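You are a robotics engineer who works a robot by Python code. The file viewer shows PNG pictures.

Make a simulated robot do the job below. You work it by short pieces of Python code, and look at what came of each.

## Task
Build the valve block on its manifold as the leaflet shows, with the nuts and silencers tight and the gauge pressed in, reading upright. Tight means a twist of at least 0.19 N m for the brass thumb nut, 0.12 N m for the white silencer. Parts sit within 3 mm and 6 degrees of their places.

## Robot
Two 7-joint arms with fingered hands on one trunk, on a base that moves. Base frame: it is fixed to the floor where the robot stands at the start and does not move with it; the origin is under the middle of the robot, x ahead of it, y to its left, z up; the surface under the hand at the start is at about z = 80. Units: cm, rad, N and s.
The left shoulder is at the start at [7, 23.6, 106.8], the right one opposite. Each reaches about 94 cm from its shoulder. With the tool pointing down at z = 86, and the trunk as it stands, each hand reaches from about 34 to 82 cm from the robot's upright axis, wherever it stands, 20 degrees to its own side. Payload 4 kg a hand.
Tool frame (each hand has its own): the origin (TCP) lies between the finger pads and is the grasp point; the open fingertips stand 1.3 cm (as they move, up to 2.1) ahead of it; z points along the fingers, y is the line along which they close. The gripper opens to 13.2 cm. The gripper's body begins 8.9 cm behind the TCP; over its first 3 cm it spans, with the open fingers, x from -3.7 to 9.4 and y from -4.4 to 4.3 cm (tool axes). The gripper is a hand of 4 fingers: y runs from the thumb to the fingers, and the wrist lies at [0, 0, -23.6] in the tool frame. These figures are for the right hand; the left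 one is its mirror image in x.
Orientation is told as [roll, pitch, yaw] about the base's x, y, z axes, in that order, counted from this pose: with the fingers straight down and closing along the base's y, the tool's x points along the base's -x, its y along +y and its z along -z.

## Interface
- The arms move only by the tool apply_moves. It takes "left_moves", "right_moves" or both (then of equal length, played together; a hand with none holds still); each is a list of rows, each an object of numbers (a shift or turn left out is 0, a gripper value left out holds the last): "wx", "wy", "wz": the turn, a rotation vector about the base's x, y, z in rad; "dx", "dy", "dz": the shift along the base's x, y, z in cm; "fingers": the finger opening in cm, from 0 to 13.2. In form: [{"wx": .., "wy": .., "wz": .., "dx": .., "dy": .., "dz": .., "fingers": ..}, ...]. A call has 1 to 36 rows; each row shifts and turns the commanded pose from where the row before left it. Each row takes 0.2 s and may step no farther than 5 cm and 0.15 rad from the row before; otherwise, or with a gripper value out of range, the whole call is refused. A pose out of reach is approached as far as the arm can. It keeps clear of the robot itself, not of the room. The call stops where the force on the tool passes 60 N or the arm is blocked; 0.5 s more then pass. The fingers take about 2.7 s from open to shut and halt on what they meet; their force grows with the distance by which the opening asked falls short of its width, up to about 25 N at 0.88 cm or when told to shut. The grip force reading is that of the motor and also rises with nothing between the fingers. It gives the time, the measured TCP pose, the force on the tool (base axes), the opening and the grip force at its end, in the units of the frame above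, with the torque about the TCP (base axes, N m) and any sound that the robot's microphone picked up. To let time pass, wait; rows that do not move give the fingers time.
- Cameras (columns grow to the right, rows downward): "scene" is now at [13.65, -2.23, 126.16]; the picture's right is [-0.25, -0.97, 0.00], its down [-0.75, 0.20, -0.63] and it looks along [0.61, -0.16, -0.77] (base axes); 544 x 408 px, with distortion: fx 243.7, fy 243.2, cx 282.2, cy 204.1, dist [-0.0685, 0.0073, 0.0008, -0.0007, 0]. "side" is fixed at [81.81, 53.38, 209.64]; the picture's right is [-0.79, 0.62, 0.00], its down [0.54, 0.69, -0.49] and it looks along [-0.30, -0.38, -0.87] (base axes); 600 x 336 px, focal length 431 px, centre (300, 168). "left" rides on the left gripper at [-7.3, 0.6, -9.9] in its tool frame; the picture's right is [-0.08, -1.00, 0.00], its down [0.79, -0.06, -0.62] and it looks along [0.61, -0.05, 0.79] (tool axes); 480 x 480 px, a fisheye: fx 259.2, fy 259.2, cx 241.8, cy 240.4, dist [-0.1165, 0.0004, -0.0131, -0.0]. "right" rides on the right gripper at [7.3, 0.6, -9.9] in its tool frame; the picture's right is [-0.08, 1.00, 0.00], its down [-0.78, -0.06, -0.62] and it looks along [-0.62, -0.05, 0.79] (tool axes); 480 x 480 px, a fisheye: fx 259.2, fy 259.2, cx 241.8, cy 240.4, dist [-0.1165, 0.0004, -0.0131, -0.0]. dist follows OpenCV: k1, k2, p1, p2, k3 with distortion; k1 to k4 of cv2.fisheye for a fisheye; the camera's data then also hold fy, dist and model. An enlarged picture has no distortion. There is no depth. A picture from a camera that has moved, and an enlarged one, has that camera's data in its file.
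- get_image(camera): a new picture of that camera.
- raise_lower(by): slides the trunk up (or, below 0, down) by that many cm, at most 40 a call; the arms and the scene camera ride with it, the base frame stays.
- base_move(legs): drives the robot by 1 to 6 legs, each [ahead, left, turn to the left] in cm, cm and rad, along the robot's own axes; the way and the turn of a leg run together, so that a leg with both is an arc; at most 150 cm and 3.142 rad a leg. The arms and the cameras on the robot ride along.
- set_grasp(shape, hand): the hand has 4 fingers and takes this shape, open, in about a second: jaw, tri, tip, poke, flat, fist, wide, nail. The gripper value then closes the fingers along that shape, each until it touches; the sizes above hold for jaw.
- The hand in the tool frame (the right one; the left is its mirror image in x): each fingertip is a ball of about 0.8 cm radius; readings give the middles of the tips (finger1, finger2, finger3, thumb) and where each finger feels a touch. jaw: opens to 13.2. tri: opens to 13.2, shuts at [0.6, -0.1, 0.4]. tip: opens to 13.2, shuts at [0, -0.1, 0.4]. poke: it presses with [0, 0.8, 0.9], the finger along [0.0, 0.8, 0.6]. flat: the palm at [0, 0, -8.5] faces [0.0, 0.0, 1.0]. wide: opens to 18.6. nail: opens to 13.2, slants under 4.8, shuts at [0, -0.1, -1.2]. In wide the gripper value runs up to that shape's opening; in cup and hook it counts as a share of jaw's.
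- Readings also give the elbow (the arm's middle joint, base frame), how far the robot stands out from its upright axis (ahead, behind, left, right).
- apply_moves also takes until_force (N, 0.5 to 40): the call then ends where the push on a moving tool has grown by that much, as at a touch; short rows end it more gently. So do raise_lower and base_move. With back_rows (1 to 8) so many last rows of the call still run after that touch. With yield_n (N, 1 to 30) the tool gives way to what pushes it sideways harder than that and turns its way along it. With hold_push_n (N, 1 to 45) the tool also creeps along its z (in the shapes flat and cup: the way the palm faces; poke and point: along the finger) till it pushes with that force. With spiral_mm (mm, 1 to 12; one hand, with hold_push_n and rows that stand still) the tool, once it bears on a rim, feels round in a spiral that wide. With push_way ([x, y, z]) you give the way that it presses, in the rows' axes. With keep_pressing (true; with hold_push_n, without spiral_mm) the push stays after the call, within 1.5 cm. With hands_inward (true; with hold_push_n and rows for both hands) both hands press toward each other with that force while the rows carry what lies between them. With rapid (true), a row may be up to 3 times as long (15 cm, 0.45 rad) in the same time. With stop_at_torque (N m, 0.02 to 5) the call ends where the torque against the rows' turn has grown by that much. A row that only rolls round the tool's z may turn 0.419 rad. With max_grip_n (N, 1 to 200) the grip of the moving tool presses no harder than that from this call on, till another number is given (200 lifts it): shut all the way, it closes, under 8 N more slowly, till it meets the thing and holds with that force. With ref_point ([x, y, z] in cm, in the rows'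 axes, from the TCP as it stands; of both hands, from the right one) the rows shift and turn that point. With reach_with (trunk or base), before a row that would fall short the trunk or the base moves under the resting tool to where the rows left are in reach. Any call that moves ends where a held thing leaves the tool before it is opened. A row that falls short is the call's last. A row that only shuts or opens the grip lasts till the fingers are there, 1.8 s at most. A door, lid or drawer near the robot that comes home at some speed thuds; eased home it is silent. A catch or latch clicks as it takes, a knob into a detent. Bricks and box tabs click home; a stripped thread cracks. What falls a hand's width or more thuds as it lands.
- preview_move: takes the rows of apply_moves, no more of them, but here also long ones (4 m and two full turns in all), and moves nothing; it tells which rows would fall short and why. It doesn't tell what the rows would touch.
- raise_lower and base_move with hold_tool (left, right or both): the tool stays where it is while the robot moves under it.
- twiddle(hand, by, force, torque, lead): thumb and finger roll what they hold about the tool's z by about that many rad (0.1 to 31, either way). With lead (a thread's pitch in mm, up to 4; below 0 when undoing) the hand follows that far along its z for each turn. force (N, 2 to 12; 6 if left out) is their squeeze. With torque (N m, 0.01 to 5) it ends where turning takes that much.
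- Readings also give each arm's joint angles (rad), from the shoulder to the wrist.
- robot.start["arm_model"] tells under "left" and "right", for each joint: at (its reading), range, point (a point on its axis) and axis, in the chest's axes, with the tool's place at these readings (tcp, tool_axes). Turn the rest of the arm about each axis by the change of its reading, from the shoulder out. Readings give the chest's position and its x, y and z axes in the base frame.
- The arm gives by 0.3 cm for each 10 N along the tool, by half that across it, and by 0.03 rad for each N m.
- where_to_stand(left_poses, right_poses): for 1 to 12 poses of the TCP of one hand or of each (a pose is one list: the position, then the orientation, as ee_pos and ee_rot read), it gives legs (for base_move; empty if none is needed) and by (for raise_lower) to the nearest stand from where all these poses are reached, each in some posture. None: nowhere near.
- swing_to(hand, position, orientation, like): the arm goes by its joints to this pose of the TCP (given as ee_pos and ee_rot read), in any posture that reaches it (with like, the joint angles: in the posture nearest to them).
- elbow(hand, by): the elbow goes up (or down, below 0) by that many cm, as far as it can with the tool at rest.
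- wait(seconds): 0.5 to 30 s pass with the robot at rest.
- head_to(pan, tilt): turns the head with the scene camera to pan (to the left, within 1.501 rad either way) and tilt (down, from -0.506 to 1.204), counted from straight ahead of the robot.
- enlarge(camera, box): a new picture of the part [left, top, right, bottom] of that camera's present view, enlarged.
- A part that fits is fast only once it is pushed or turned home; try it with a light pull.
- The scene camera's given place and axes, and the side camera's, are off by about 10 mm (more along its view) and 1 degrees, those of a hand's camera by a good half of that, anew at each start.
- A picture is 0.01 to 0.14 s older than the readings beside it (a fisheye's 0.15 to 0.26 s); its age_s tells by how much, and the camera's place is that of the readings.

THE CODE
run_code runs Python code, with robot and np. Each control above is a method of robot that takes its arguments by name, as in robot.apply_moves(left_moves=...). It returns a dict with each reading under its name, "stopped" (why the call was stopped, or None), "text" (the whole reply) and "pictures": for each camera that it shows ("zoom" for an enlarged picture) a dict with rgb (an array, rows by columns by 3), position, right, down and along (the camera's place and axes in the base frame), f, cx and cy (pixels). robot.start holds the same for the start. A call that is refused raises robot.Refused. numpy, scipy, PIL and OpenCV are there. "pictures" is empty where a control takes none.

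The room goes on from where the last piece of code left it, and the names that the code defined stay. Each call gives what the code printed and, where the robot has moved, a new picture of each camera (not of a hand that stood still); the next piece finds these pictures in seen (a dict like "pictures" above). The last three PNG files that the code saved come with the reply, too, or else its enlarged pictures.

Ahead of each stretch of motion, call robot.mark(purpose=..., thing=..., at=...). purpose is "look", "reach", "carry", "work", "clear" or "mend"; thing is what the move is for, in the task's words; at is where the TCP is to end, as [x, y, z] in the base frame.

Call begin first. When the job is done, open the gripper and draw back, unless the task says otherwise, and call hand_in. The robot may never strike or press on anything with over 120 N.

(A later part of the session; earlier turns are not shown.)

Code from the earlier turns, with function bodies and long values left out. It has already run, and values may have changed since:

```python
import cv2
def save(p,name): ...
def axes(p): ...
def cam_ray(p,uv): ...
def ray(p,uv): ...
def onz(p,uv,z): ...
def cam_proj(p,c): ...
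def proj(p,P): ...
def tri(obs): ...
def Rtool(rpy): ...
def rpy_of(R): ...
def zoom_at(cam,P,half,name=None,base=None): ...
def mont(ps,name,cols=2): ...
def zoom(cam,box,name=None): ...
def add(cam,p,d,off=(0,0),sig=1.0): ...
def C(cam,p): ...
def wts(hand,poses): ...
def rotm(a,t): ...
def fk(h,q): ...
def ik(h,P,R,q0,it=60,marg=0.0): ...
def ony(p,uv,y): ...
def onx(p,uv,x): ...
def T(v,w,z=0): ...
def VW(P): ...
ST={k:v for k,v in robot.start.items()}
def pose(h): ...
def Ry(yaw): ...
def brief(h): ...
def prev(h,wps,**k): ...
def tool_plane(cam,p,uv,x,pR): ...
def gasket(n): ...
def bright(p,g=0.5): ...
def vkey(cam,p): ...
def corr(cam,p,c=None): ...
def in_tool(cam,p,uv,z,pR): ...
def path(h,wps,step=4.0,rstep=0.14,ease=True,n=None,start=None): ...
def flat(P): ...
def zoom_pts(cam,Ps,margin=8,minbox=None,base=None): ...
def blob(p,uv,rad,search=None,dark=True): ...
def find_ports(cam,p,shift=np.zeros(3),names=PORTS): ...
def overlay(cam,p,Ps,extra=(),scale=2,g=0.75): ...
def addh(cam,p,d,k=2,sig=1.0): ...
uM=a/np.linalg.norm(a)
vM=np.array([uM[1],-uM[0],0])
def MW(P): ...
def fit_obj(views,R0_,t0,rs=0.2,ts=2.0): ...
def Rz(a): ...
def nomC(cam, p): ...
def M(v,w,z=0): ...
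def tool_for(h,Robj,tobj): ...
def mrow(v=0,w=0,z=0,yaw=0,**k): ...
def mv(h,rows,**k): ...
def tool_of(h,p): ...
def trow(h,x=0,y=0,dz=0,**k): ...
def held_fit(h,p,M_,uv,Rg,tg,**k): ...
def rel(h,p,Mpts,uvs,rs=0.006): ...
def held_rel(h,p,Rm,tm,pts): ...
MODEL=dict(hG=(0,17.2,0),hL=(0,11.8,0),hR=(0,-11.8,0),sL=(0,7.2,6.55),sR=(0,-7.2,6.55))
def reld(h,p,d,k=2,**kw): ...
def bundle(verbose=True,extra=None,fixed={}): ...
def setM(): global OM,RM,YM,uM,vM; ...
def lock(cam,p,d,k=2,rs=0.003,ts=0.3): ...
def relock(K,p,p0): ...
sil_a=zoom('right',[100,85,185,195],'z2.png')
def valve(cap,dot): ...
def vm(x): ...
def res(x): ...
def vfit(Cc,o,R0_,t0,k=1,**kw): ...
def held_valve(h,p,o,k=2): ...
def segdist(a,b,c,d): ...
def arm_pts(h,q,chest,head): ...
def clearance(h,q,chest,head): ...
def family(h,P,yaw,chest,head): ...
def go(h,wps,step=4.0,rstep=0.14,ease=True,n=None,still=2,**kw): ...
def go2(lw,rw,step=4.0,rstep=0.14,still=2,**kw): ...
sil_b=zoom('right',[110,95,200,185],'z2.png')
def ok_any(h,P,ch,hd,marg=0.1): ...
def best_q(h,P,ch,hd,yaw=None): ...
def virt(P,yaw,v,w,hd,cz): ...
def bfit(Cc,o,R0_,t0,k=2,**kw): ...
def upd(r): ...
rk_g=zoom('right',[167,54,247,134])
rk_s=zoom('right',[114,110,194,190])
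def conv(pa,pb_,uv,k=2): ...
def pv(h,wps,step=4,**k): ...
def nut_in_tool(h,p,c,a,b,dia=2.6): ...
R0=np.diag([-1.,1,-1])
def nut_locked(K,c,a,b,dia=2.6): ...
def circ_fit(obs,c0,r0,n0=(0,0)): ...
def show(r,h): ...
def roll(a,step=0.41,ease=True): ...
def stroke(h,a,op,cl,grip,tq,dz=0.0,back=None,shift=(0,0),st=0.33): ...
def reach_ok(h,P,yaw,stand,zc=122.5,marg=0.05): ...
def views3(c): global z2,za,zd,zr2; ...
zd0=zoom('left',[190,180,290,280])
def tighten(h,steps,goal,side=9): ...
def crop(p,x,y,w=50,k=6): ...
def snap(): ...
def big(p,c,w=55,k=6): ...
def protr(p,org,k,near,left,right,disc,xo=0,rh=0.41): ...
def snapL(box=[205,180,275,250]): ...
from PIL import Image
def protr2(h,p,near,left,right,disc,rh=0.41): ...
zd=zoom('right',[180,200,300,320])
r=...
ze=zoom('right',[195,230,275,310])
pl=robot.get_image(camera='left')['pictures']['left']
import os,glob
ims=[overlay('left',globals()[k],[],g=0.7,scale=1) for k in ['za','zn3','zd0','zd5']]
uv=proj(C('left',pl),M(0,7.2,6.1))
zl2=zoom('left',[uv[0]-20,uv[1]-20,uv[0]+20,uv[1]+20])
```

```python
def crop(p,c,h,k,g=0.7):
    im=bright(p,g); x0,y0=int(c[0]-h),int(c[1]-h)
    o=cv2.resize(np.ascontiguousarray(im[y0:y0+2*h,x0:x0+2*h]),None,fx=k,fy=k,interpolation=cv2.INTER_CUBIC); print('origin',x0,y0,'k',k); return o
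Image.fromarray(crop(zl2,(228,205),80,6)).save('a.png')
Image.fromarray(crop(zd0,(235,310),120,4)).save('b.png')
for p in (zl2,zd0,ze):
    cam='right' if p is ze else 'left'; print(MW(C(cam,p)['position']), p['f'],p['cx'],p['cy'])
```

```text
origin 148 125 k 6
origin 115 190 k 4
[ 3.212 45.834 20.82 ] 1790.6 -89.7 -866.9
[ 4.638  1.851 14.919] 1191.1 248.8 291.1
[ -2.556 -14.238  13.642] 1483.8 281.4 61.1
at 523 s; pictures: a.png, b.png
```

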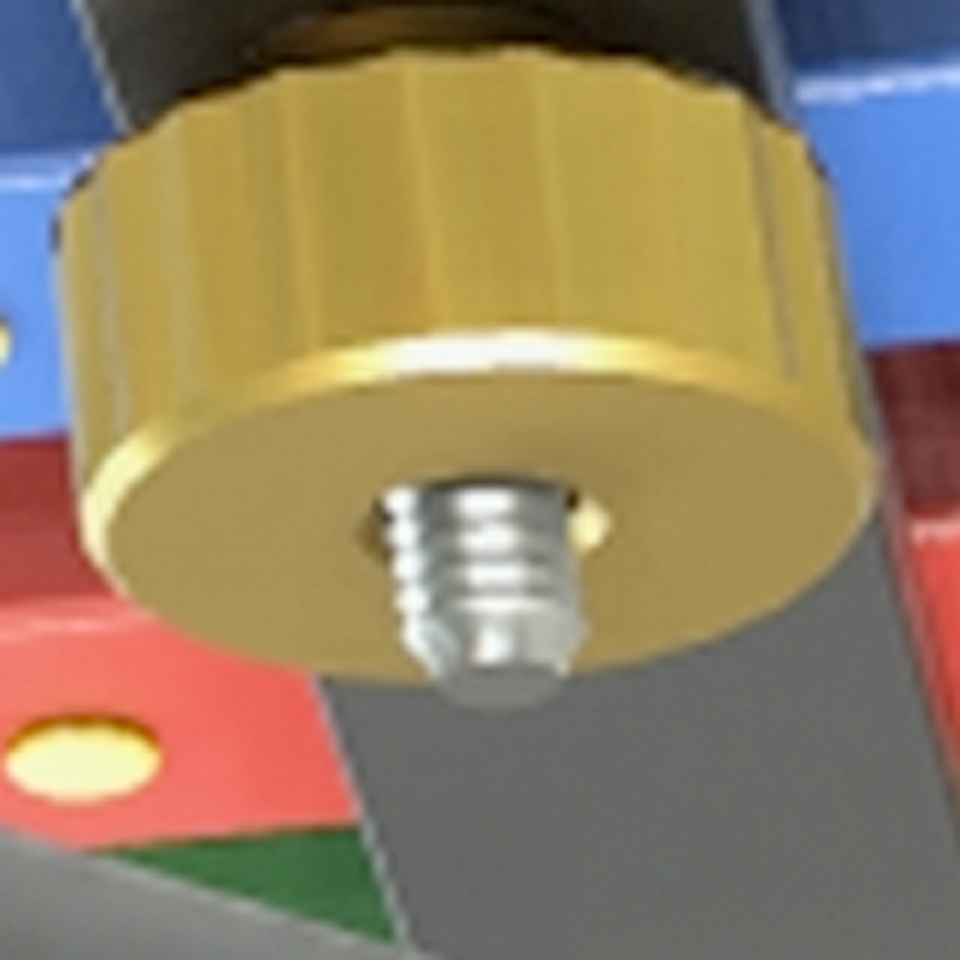

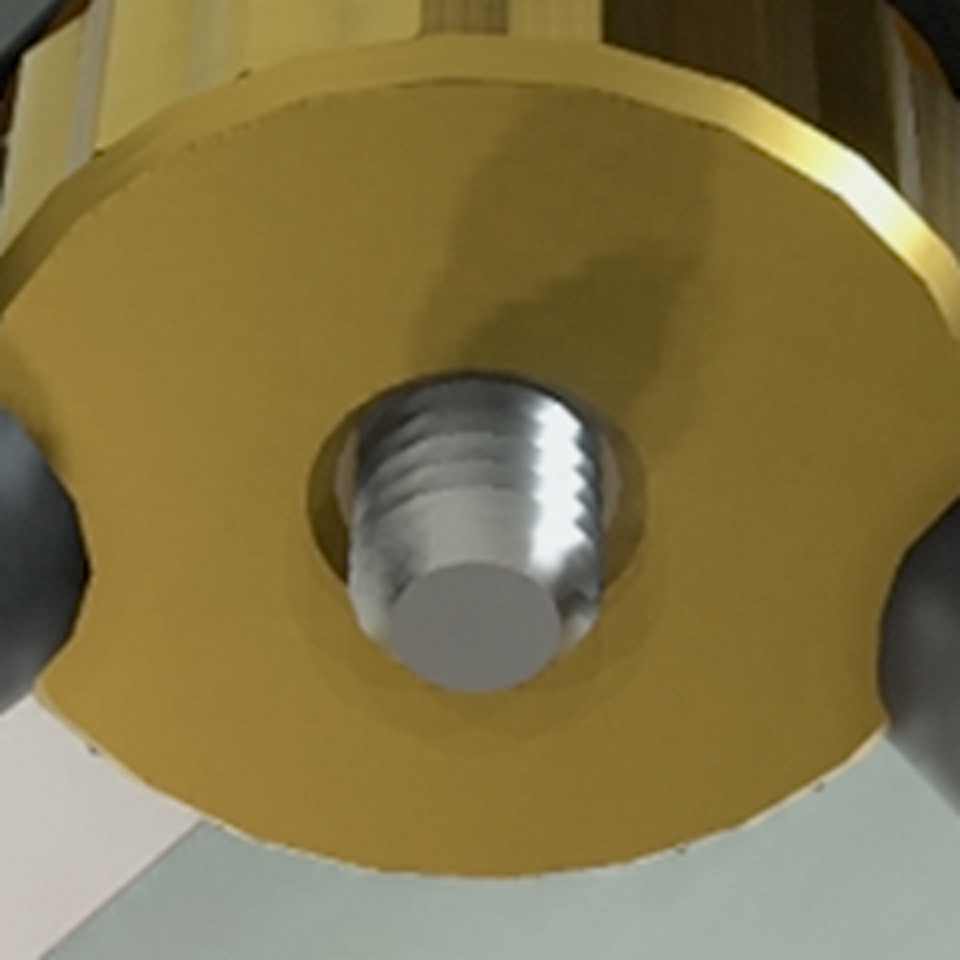

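```python
r=mv('right',[dict(fingers=3.2),dict(wz=0.33),dict(wz=0.33,dz=-0.15),{},{}])
print(MW(pose('right')[0]))
zd=zoom('right',[180,200,300,320]); pt,Rt=tool_of('right',zd)
Image.fromarray(overlay('right',zd,[pt+Rt@np.array([0,0.03,z]) for z in (-1.7,-2.13)],g=0.7)).save('a.png')
```

```text
right pos [24.3, -32.45, 87.39] rot [0.002, 0.005, 1.641] F [0.2, 0.2, 0.7] T [0.05, 0.0, -0.02] open 3.25 grip 0.0 | stopped: None
[-0.206 -7.26   4.493]
at 525 s; pictures: scene, right, side, a.png
```

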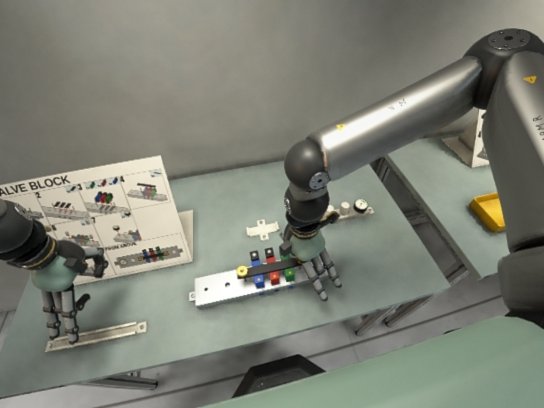

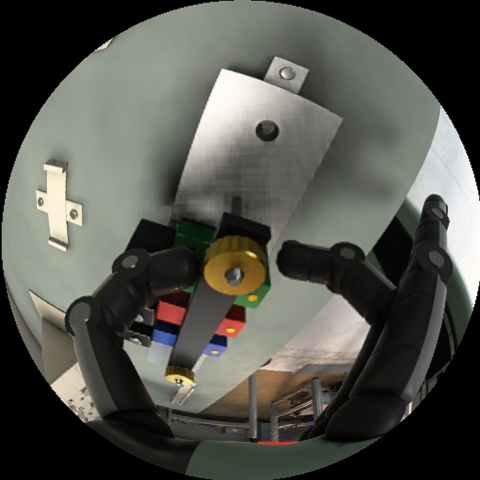

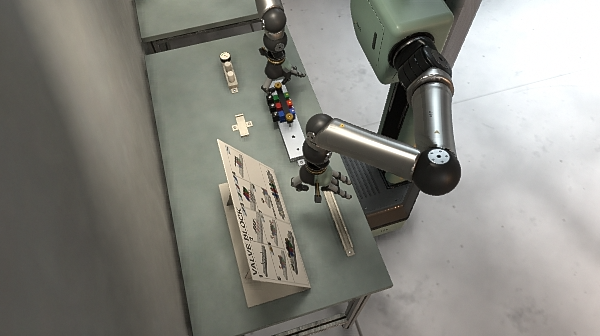

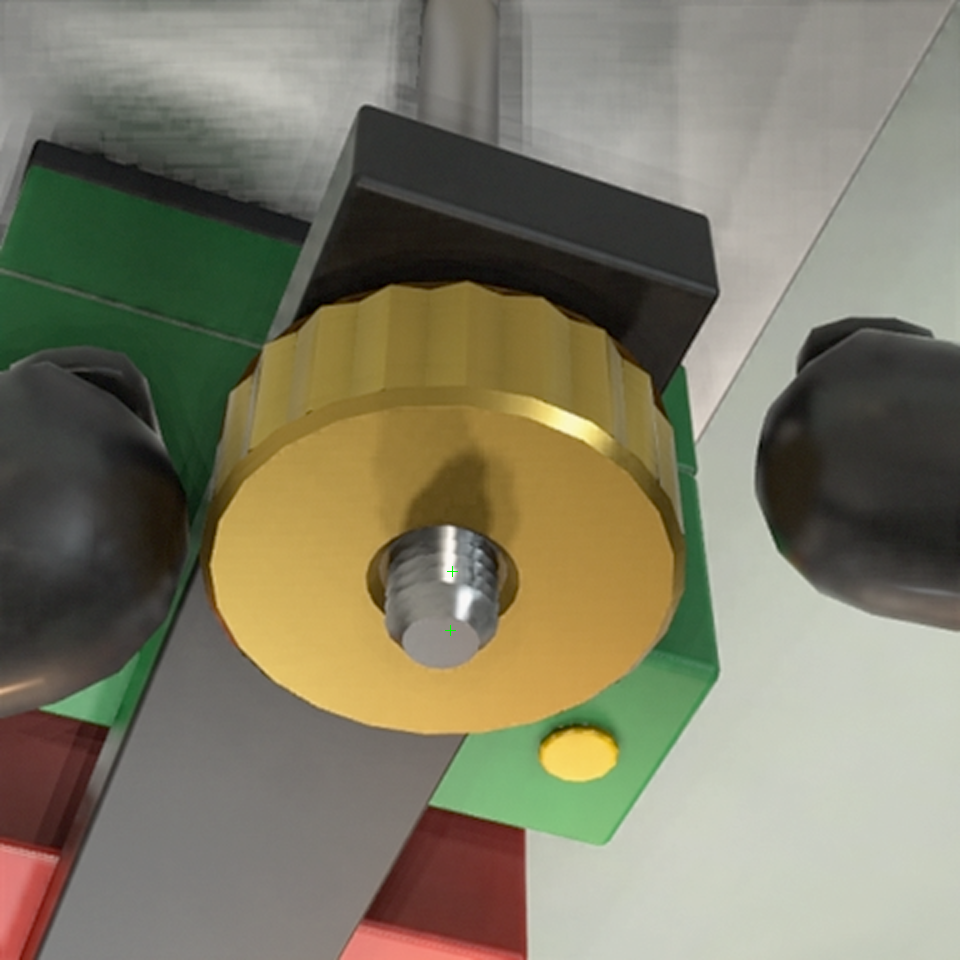

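```python
n=nut_in_tool('right',zd,(443,580),(201,560),(685,572),dia=2.58); print(n, protr2('right',zd,(443,525),(366,580),(519,580),(441,642)))
r=mv('right',[trow('right',float(n[0]-0.02),float(n[1]-0.05),0),{},dict(fingers=0),{}],max_grip_n=18)
print(r.get('right_touch'), r['right_fingertips'])
strips=[]
def strip(txt):
    z=zoom('right',[195,228,275,308]); im=overlay('right',z,[],g=0.7)[0:200].copy(); 
    cv2.putText(im,txt,(5,25),cv2.FONT_HERSHEY_SIMPLEX,0.8,(255,0,0),2); strips.append(im); return z
z=strip('start')
if np.linalg.norm(r['right_wrist_force'])<7:
    for a in [0.1,0.1,0.1,0.1]:
        r=tighten('right',[a],0.33); z=strip('%.2f Tz %.2f'%(r['right_ee_rot'][2],r['right_ft_torque'][2]))
        if r['right_ft_torque'][2]>=0.3 or np.linalg.norm(r['right_wrist_force'])>7: break
Image.fromarray(np.vstack(strips)).save('a.png'); Image.fromarray(overlay('right',z,[],g=0.7)).save('b.png')
```

```text
[ 0.028 -0.015 -1.788] (np.float64(-0.014), np.float64(-0.023), np.float64(-1.749), np.float64(0.4433))
right pos [24.31, -32.42, 87.39] rot [0.002, 0.005, 1.64] F [-0.8, -0.4, 0.7] T [0.01, -0.02, 0.08] open 1.91 grip 17.6 | stopped: None
[None, [0.02, 1.11, -1.29], None, [0.07, -1.32, -1.35]] [[2.25, 9.23, -0.31], [0.02, 1.46, -1.34], [-2.23, 9.27, -0.41], [-0.07, -1.86, -1.44]]
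yaw 1.545 Tz 0.22 F [-1.7 -1.4  0.1] pos [-0.23 -7.23  4.55] grip 17.8 open 1.69 [None, [-0.12, 1.24, -1.16], None, [0.08, -1.33, -1.47]] [] None
yaw 1.452 Tz 0.26 F [-3.4 -0.5  1.4] pos [-0.22 -7.22  4.5 ] grip 18.4 open 1.7 [None, [-0.08, 1.2, -1.22], None, [0.13, -1.31, -1.37]] [] None
yaw 1.347 Tz 0.25 F [-2.  -0.3  2.7] pos [-0.23 -7.26  4.58] grip 17.3 open 1.7 [None, [-0.09, 1.16, -1.13], None, [0.08, -1.31, -1.39]] [] None
yaw 1.245 Tz 0.3 F [-1.3  0.4  1.1] pos [-0.24 -7.24  4.6 ] grip 18.3 open 1.69 [None, [-0.1, 1.19, -1.24], None, [0.09, -1.29, -1.34]] [] None
at 530 s; pictures: scene, right, side, a.png, b.png
```

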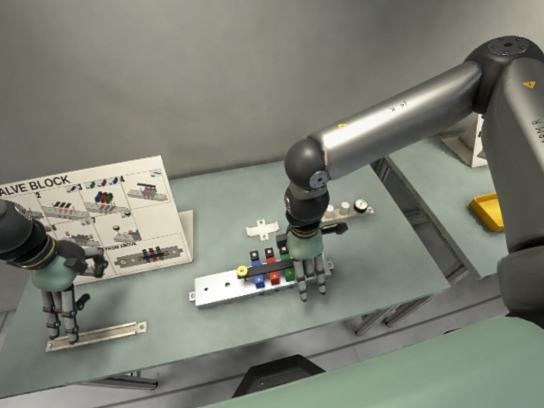

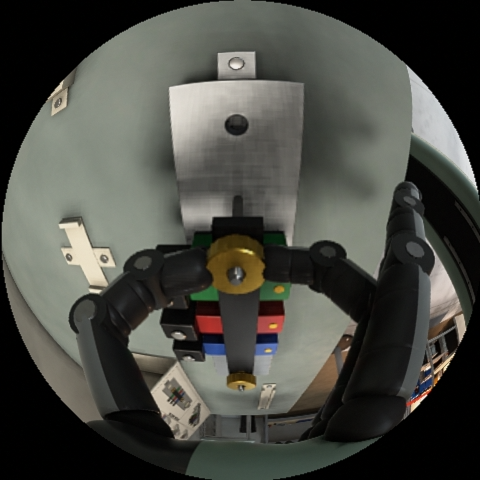

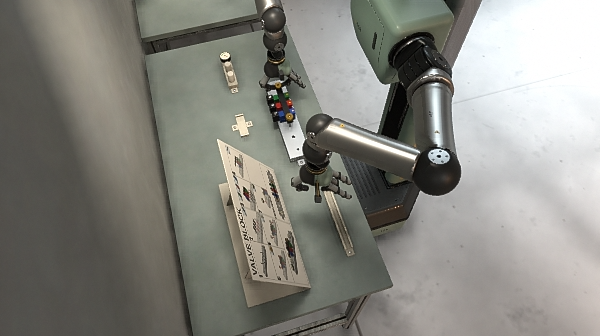

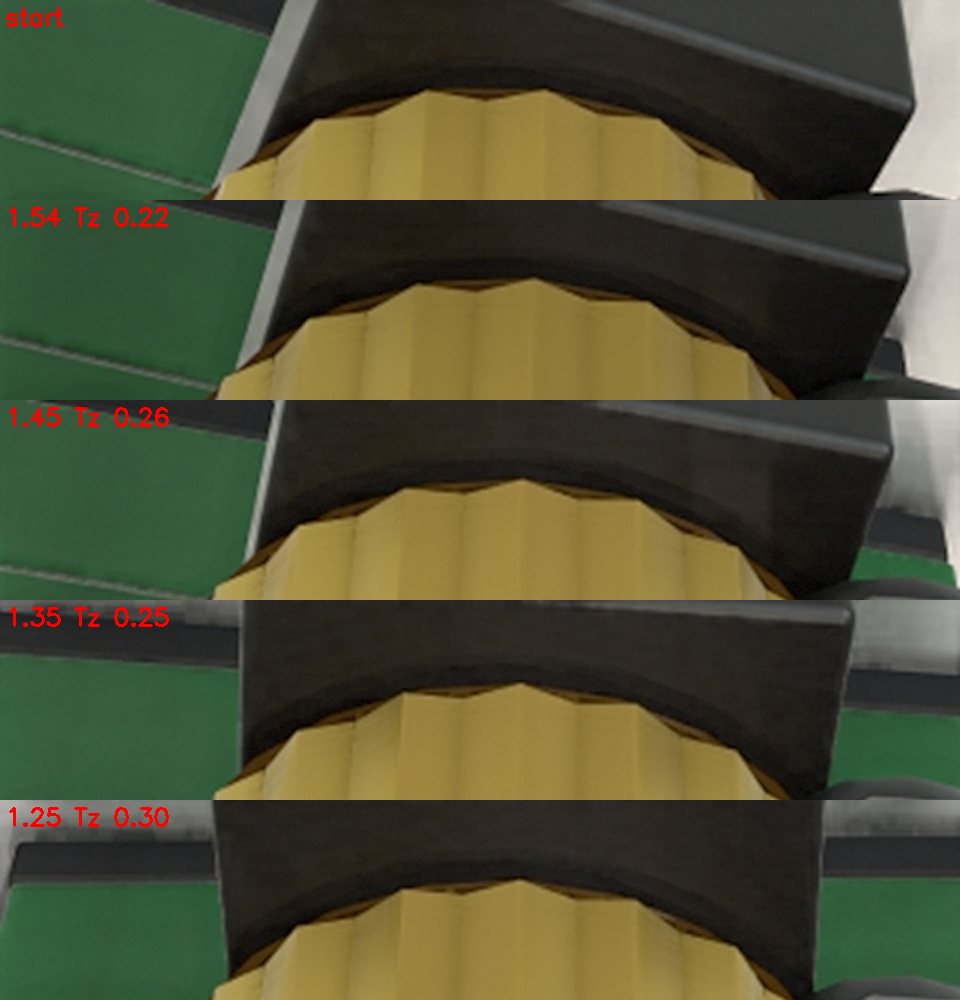

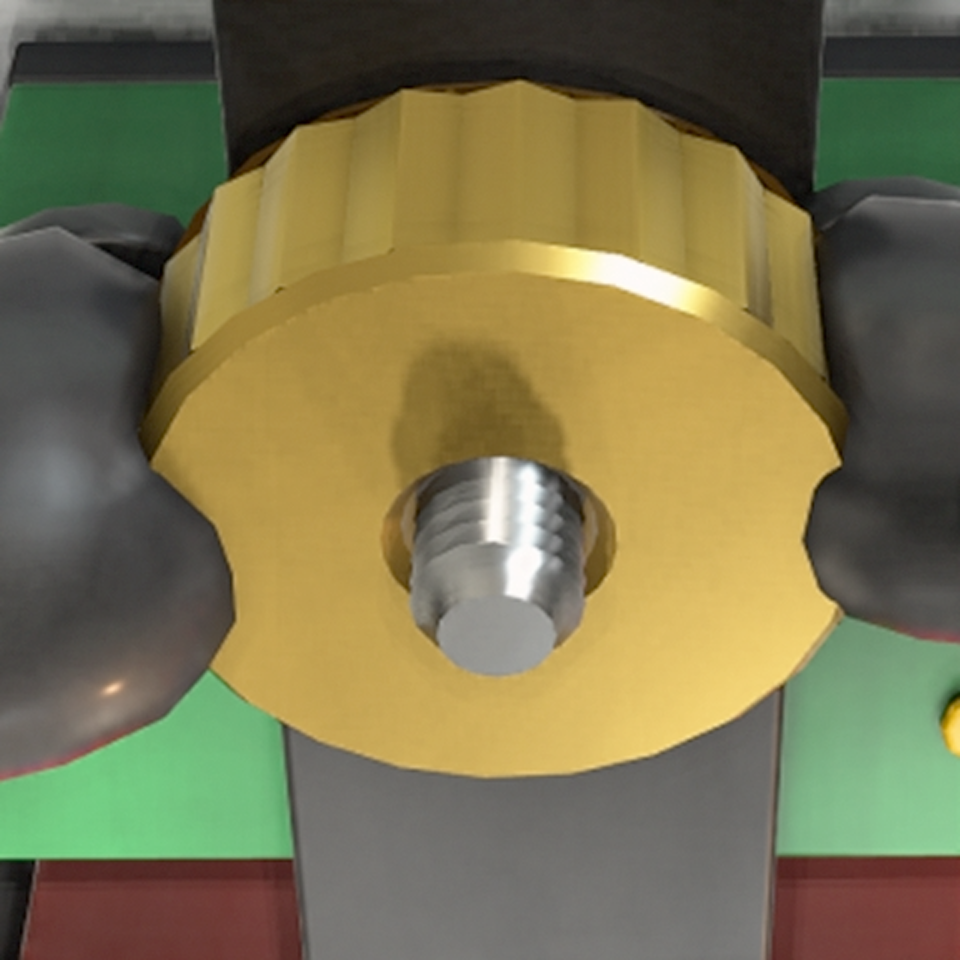

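```python
import linecache
ks=[k for k in linecache.cache if not k.endswith('.py')]
print(len(ks),ks[-3:])
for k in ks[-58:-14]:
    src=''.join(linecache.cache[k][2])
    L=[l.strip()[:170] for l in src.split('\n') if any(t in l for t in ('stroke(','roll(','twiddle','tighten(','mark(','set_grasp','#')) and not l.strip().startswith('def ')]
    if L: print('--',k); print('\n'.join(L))
```

```text
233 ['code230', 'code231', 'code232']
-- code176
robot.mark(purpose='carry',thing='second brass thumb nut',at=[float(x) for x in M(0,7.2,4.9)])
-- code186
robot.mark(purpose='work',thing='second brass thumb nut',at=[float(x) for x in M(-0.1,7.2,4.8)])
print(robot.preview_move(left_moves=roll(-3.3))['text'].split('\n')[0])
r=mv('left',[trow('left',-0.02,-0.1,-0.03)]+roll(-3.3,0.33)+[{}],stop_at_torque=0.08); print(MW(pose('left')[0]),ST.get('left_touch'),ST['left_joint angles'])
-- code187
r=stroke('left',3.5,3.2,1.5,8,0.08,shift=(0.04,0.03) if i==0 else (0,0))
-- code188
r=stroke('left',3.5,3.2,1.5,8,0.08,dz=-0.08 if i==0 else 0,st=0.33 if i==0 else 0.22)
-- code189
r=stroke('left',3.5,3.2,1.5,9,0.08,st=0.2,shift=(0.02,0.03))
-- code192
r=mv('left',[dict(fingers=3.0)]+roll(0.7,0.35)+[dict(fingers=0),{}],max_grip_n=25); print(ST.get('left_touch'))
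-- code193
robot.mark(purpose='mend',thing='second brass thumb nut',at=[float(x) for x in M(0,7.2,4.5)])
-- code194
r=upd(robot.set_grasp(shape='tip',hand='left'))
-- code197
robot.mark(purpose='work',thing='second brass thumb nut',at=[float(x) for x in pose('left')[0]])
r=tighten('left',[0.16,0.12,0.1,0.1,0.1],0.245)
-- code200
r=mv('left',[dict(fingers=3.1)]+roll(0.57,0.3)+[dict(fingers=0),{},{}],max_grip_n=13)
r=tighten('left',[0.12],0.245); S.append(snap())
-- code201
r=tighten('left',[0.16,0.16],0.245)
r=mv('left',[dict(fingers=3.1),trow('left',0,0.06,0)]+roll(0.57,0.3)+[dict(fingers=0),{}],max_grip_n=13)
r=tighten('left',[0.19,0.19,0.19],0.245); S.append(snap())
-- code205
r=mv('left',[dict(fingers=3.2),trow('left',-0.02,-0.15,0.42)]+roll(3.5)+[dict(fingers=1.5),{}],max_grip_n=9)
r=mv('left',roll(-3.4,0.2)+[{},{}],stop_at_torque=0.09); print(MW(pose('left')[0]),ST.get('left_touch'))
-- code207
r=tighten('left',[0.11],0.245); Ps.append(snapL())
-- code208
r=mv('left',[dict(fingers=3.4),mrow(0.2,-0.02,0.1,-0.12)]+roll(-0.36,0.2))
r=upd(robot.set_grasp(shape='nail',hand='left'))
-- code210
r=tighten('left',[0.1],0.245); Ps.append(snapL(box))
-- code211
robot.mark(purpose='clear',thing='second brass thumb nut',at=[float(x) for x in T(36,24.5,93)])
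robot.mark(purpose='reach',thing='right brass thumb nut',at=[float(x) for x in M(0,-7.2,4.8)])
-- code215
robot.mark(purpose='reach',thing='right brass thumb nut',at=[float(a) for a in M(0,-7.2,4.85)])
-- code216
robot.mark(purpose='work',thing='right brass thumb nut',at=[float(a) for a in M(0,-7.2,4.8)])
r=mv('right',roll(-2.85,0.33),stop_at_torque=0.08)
at 530 s; pictures: none, as the robot has not moved
```

```python
for k in ['sil_a','sil_b','gau_a','gau_b','rk_full','rk_g','rk_s','zr']:
    p=globals()[k]; print(k,p['rgb'].shape,VW(p['position']).round(1),p['position'][2],round(p['f']))
ims=[cv2.resize(np.ascontiguousarray(bright(globals()[k],0.9)),(480,480)) for k in ['sil_a','sil_b','gau_a','gau_b','rk_g','rk_s']]
Image.fromarray(np.vstack([np.hstack(ims[:3]),np.hstack(ims[3:])])).save('a.png')
zs=zoom_pts('side',[T(34,-46,80),T(28,-64,86)],margin=4); Image.fromarray(overlay('side',zs,[],g=0.9)).save('b.png')
zc_=zoom_pts('scene',[T(35,-46,80),T(27,-64,86),T(33,-50,87)],margin=4); Image.fromarray(overlay('scene',zc_,[],g=0.9)).save('c.png')
```

```text
sil_a (480, 480, 3) [ 42.9 -44.9 105.7] 105.67 634
sil_b (480, 480, 3) [ 47.5 -47.2 109.2] 109.16 824
gau_a (480, 480, 3) [ 42.9 -44.9 105.7] 105.67 237
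gau_b (480, 480, 3) [ 47.5 -47.2 109.2] 109.16 728
rk_full (480, 480, 3) [ 48.6 -48.2 109. ] 109.04 259
rk_g (480, 480, 3) [ 48.6 -48.2 109. ] 109.04 784
rk_s (480, 480, 3) [ 48.6 -48.2 109. ] 109.04 1015
zr (410, 544, 3) [ 13.5   2.9 126.2] 126.16 986
at 530 s; pictures: a.png, b.png, c.png
```

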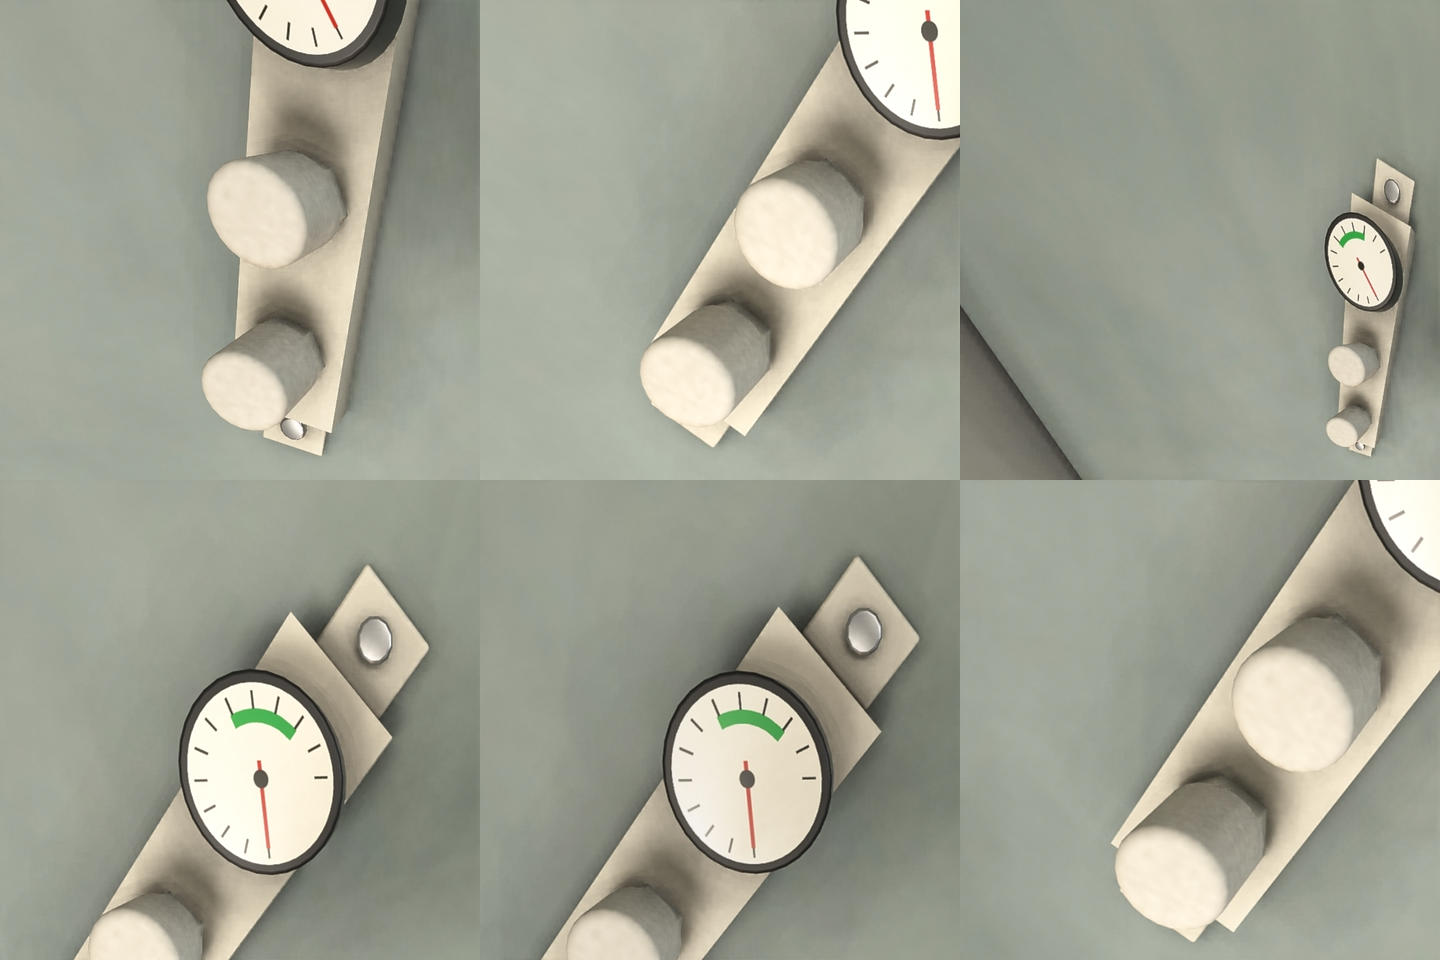

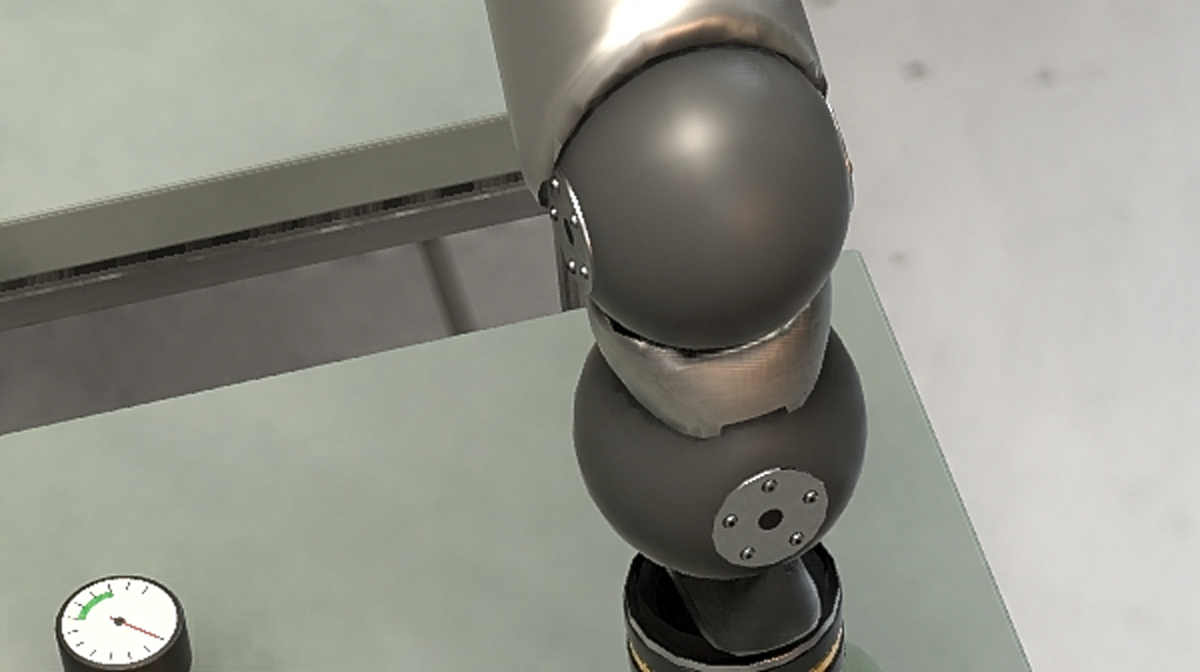

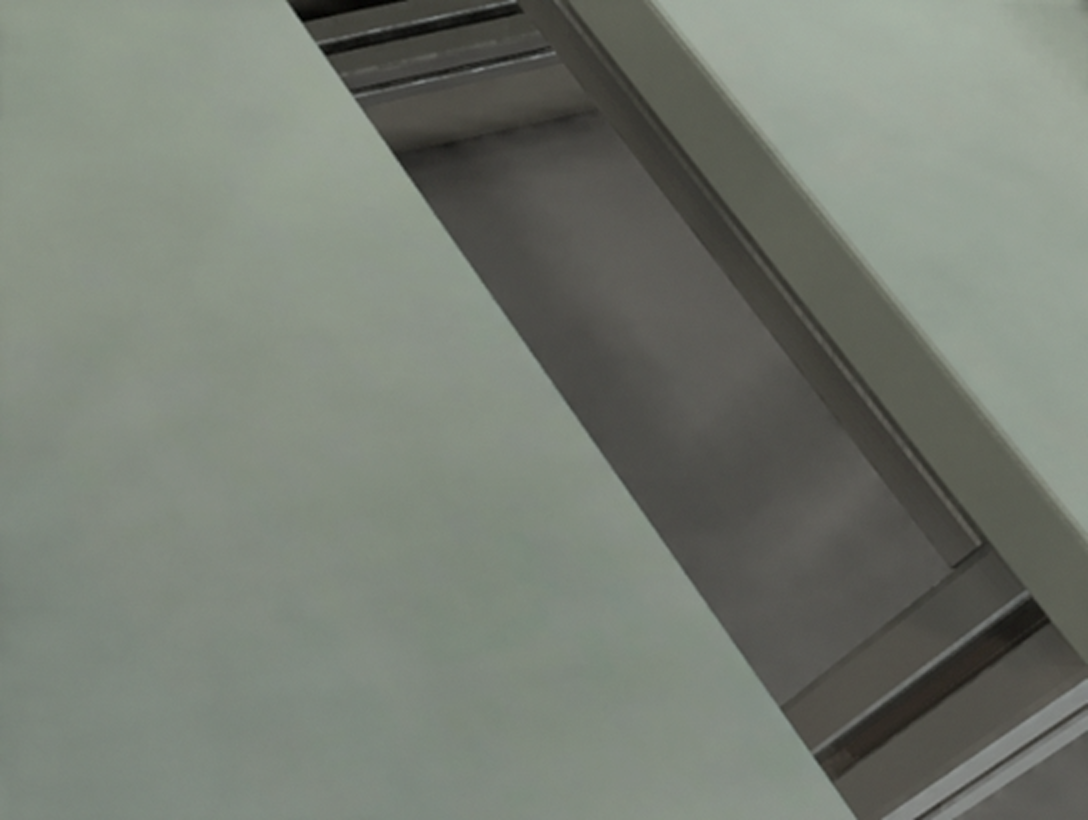

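```python
RP=[np.array([35,-46,80.]),np.array([27,-65,80.]),np.array([33.3,-50.3,87]),np.array([29.5,-60.5,86])]
zs=zoom_pts('side',RP,margin=4); Image.fromarray(overlay('side',zs,[],g=0.9)).save('b.png')
zc_=zoom_pts('scene',RP,margin=6); Image.fromarray(overlay('scene',zc_,[],g=0.9)).save('c.png')
for P in ([33.3,-50.3,86],[31.5,-55.2,86],[29.5,-60.5,84.7]): print(VW(np.array(P)),MW(np.array(P)))
pr=robot.get_image(camera='right')['pictures']['right']; print(proj(C('right',pr),np.array(RP)))
```

```text
[ 49.362 -34.675  86.   ] [ 14.661 -20.625   3.103]
[ 49.475 -39.894  86.   ] [ 14.762 -25.844   3.103]
[ 49.547 -45.558  84.7  ] [ 14.823 -31.509   1.803]
[[ 59.444 112.535]
 [137.699  57.799]
 [ 34.021 104.34 ]
 [123.797  97.439]]
at 530 s; pictures: b.png, c.png
```

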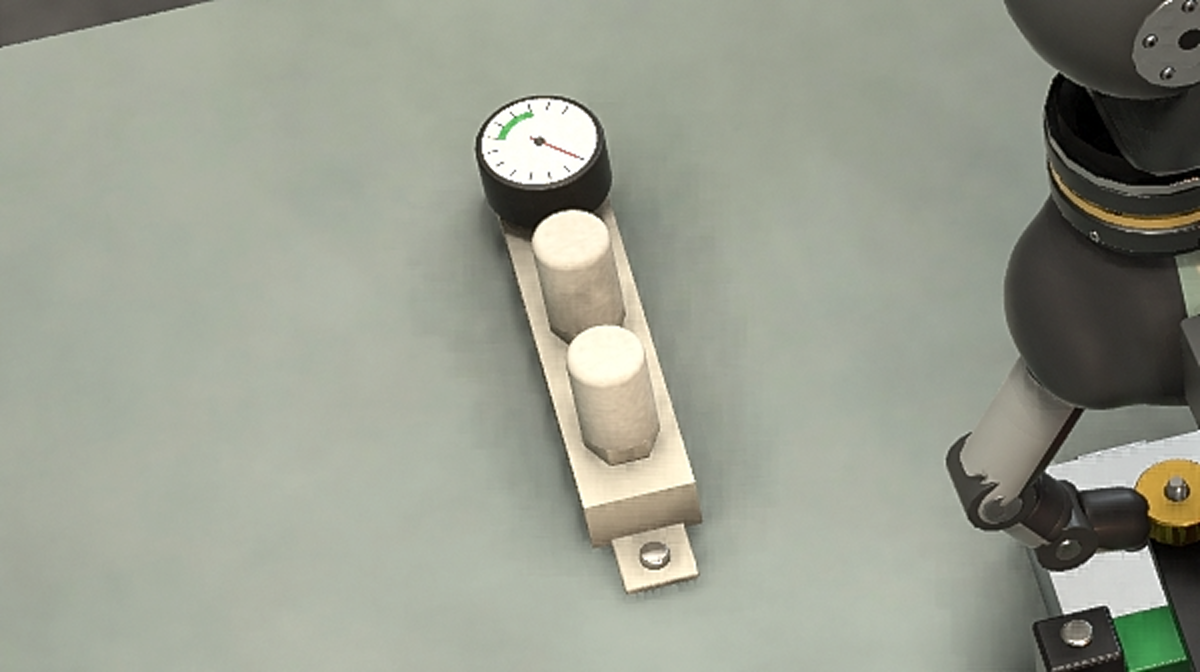

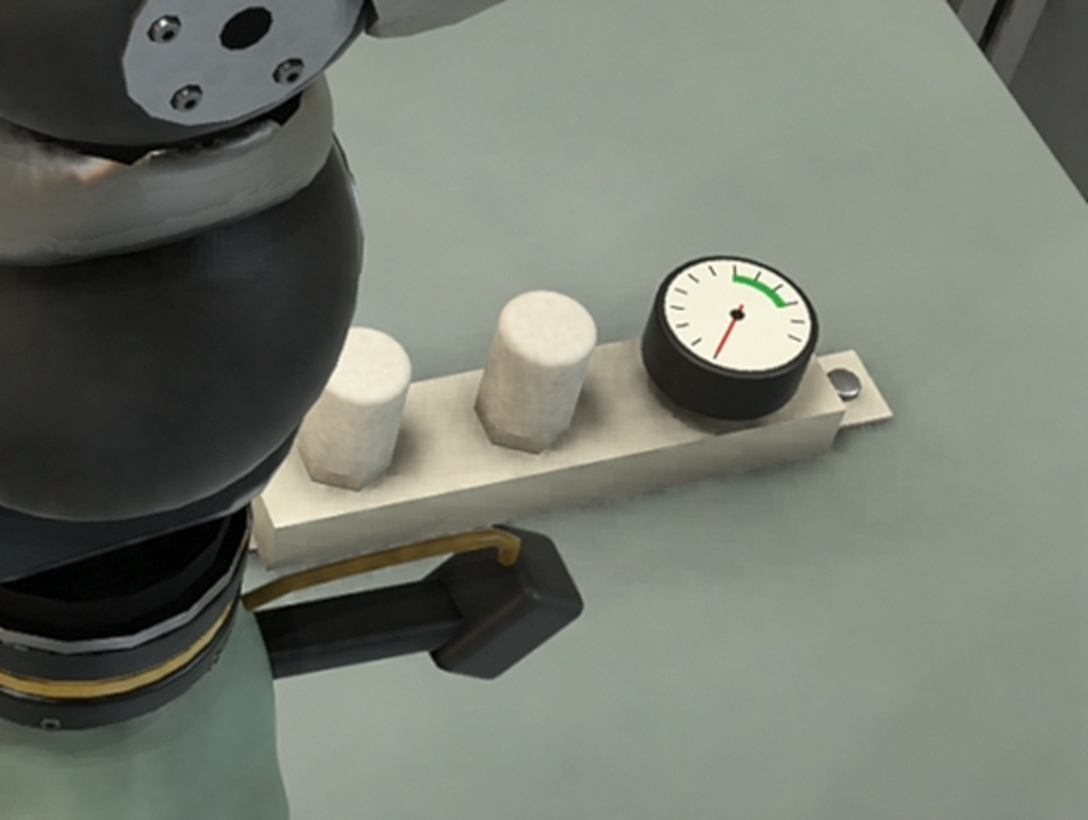

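```python
Cs=C('side',zs); Cn=C('scene',zc_)
A_=C('right',sil_a); B_=C('right',sil_b); S_=C('right',rk_s); G_=C('right',rk_g)
obs={'sil1':[(Cs,(606/2,355/2)),(Cn,(362/2,366/2)),(A_,(245,386)),(B_,(686-480,380)),(S_,(1171-960,871-480))],
     'sil2':[(Cs,(571/2,238/2)),(Cn,(547/2,327/2)),(A_,(257,216)),(B_,(786-480,230)),(S_,(1293-960,708-480))],
     'gauge':[(Cs,(539/2,141/2)),(Cn,(738/2,314/2)),(G_,(747-480,779-480)),(B_,(929-480,31))]}
RK={}
for k,o in obs.items():
    X,e=tri(o); RK[k]=X; print(k,X.round(2),np.round(e,2),MW(X).round(2))
def width(Cc,a,b,X):
    _,da=ray(Cc,a); _,db=ray(Cc,b); return np.arccos(da@db/np.linalg.norm(da)/np.linalg.norm(db))*np.linalg.norm(X-Cc['position'])
print(width(Cs,(568/2,358/2),(645/2,350/2),RK['sil1']),width(Cs,(476/2,148/2),(606/2,135/2),RK['gauge']))
# heights: rack top and silencer base
for nm,a,b in [('rack corner near-left top',(696,484),(272,526)),('rack corner bottom',(702,523),(270,566))]:
    X,e=tri([(Cs,np.array(a)/2),(Cn,np.array(b)/2)]); print(nm,X.round(2),np.round(e,2))
# gauge dial orientation
zg=RK['gauge'][2]
for Cc,c,t in [(Cs,(539/2,141/2),(583/2,159/2)),(Cn,(738/2,314/2),(715/2,358/2)),(G_,(267,299),(275,378))]:
    d=onz(Cc,t,zg)-onz(Cc,c,zg); print('needle dir (v,w)',d@vM,d@uM,np.degrees(np.arctan2(d@uM,d@vM)))
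```

```text
sil1 [ 33.57 -50.47  85.5 ] [0.11 0.12 0.04 0.18 0.17] [ 14.98 -20.68   2.61]
sil2 [ 31.74 -55.13  85.59] [0.1  0.13 0.08 0.11 0.19] [ 14.96 -25.69   2.69]
gauge [ 29.72 -60.27  84.48] [0.06 0.11 0.18 0.11] [ 14.95 -31.22   1.58]
2.402131439853079 4.196377881968973
rack corner near-left top [ 32.84 -47.26  81.93] [0.03 0.03]
rack corner bottom [ 32.83 -47.45  79.89] [0.01 0.01]
needle dir (v,w) -1.1946774666077788 1.1918411457640696 135.06809464478243
needle dir (v,w) -1.211376744506272 1.2051182519739245 135.1483902954459
needle dir (v,w) -1.2343784850098518 1.2152864930316392 135.44653796543372
at 530 s; pictures: none, as the robot has not moved
```

```python
pt,Rt=tool_of('right',pr); Cc=C('right',pr)
Image.fromarray(overlay('right',pr,[],g=0.5)).save('a.png')
def onx(uv,x):
    o,d=ray(Cc,uv); o=Rt.T@(o-pt); d=Rt.T@d; return (o+d*(x-o[0])/d[0]).round(2)
for nm,uv,x in [('f DIP',(327,252),0.85),('th IP',(143,262),0.95),('th MCP',(88,311),1.1)]: print(nm,onx(uv,x))
zh=zoom_pts('side',[M(0,-7.2,16),M(8,-7.2,8),M(-10,-7.2,4),M(0,-14,0)],margin=4); Image.fromarray(overlay('side',zh,[],g=0.7)).save('b.png')
print({k:v for k,v in MODEL.items()})
```

```text
f DIP [ 0.85  3.7  -1.67]
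th IP [ 0.95 -3.76 -1.77]
th MCP [ 1.1  -5.44 -4.66]
{'hG': (0, 17.2, 0), 'hL': (0, 11.8, 0), 'hR': (0, -11.8, 0), 'sL': (0, 7.2, 6.55), 'sR': (0, -7.2, 6.55), 'p1f': (1.1, 3.8, 0), 'p1m': (0.1, 3.8, 0), 'p1n': (-0.9, 3.8, 0), 'B1': (2, 3.8, 1.5), 'S1': (-2, 3.8, 1.5), 'p2f': (1.1, 0, 0), 'p2m': (0.1, 0, 0), 'p2n': (-0.9, 0, 0), 'B2': (2, 0, 1.5), 'S2': (-2, 0, 1.5), 'p3f': (1.1, -3.8, 0), 'p3m': (0.1, -3.8, 0), 'p3n': (-0.9, -3.8, 0), 'B3': (2, -3.8, 1.5), 'S3': (-2, -3.8, 1.5), 'cFL': (3.55, 20.0, 0), 'cNL': (-3.55, 20.0, 0), 'cNR': (-3.55, -14.5, 0), 'cFR': (3.55, -14.5, 0), 'bd': (-2.22, 3.8, 3.96), 'bc': (4.11, 3.8, 5.0), 'rd': (-2.22, 0, 3.96), 'rc': (4.11, 0, 5.0), 'gd': (-2.22, -3.8, 3.96), 'gc': (4.11, -3.8, 5.0), 'bR': (0, -7.2, 4.65), 'bL': (0, 7.2, 4.65)}
at 530 s; pictures: a.png, b.png
```

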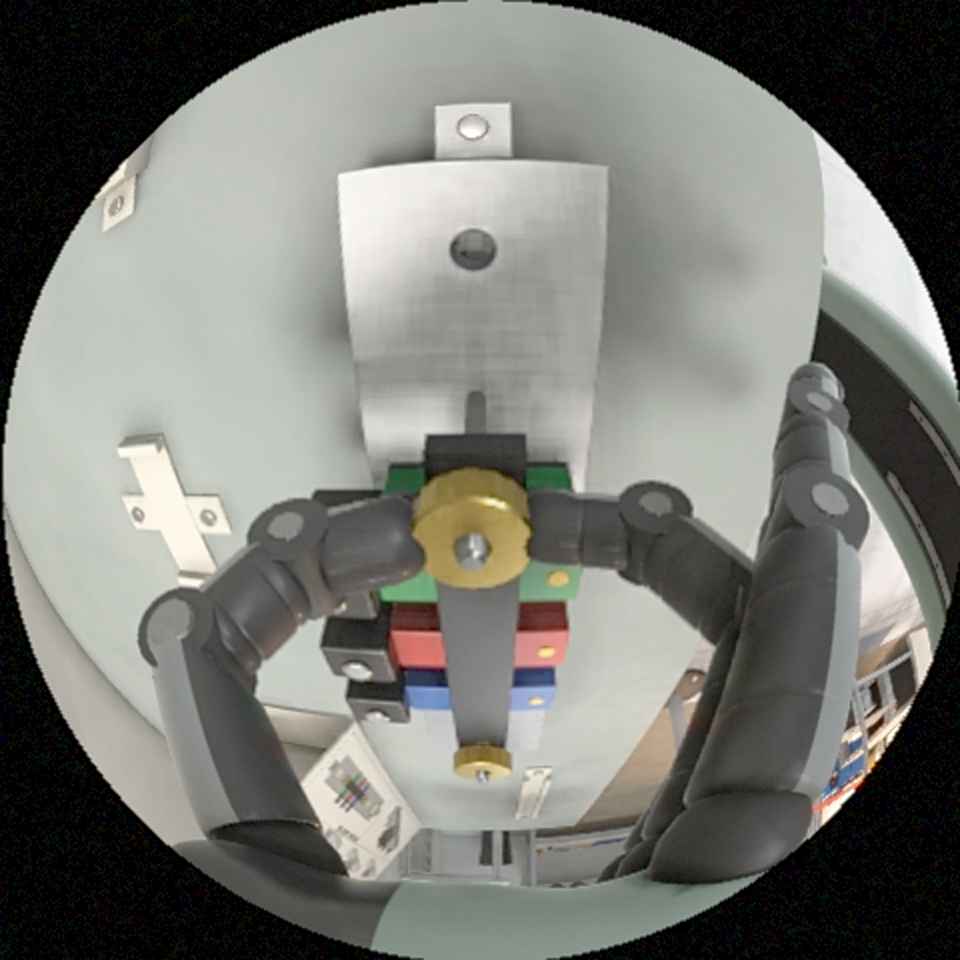

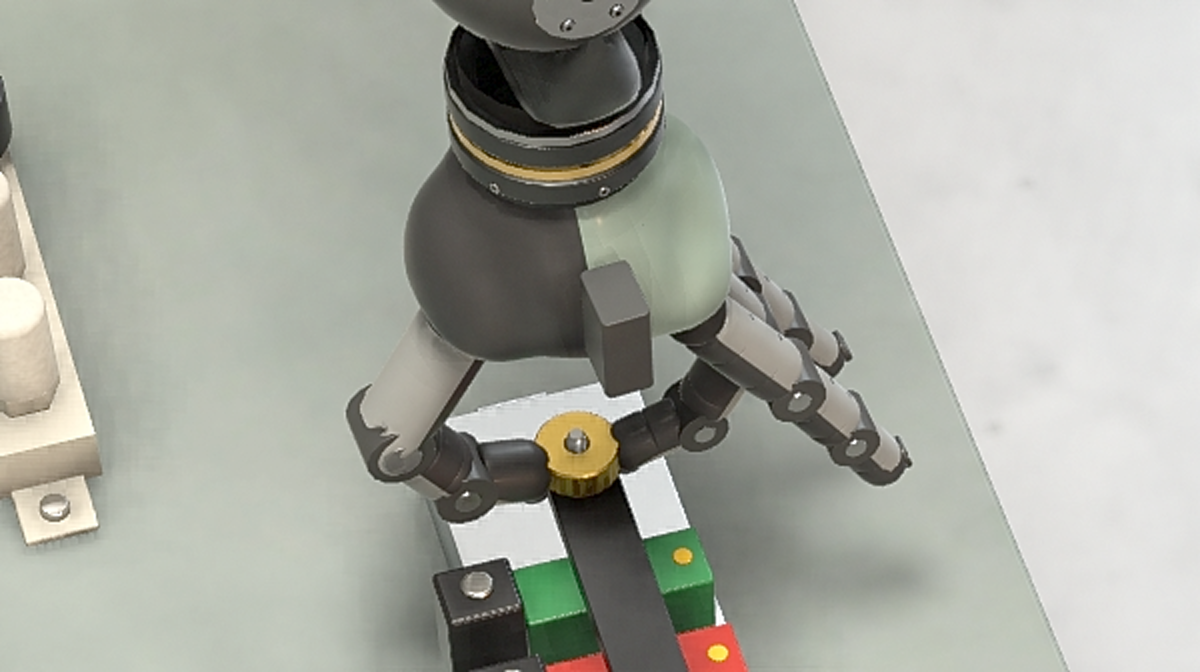

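```python
p0,_=pose('right')
robot.mark(purpose='clear',thing='right brass thumb nut',at=[float(p0[0]),float(p0[1]),float(p0[2]+3.2)])
r=mv('right',[dict(fingers=3.5)],max_grip_n=8)
tg=RK['sil1']+[0,0,1.2]
robot.mark(purpose='reach',thing='first white silencer',at=[float(a) for a in RK['sil1']+[0,0,-2.05]])
p0,_=pose('right')
Rn=Rz(1.2)@R0 if False else Rtool([0,0,1.2])
wps=[(p0+[0,0,2.8],None,3.7),(p0+[0,0,3.6]+0.25*(tg-p0)*[1,1,0],None,None),(tg+[0,0,2.0]-0.15*(tg-p0)*[1,1,0],Rn,None),(tg,None,None)]
print(pv('right',wps,step=3))
r=go('right',wps,step=3,still=3)
print(MW(pose('right')[0]))
zd=zoom('right',[160,150,320,310]); pt,Rt=tool_of('right',zd)
Image.fromarray(overlay('right',zd,[RK['sil1']],g=0.9)).save('a.png')
```

```text
right pos [24.32, -32.44, 87.51] rot [0.002, 0.003, 1.237] F [0.7, 0.6, 0.3] T [0.02, -0.01, -0.02] open 3.43 grip 0.1 | stopped: None
every row is in reach
right pos [33.52, -50.38, 86.67] rot [0.001, 0.002, 1.205] F [0.3, -0.5, 0.3] T [-0.03, 0.02, -0.01] open 3.55 grip 0.1 | stopped: None
[ 14.895 -20.62    3.773]
at 535 s; pictures: scene, right, side, a.png
```

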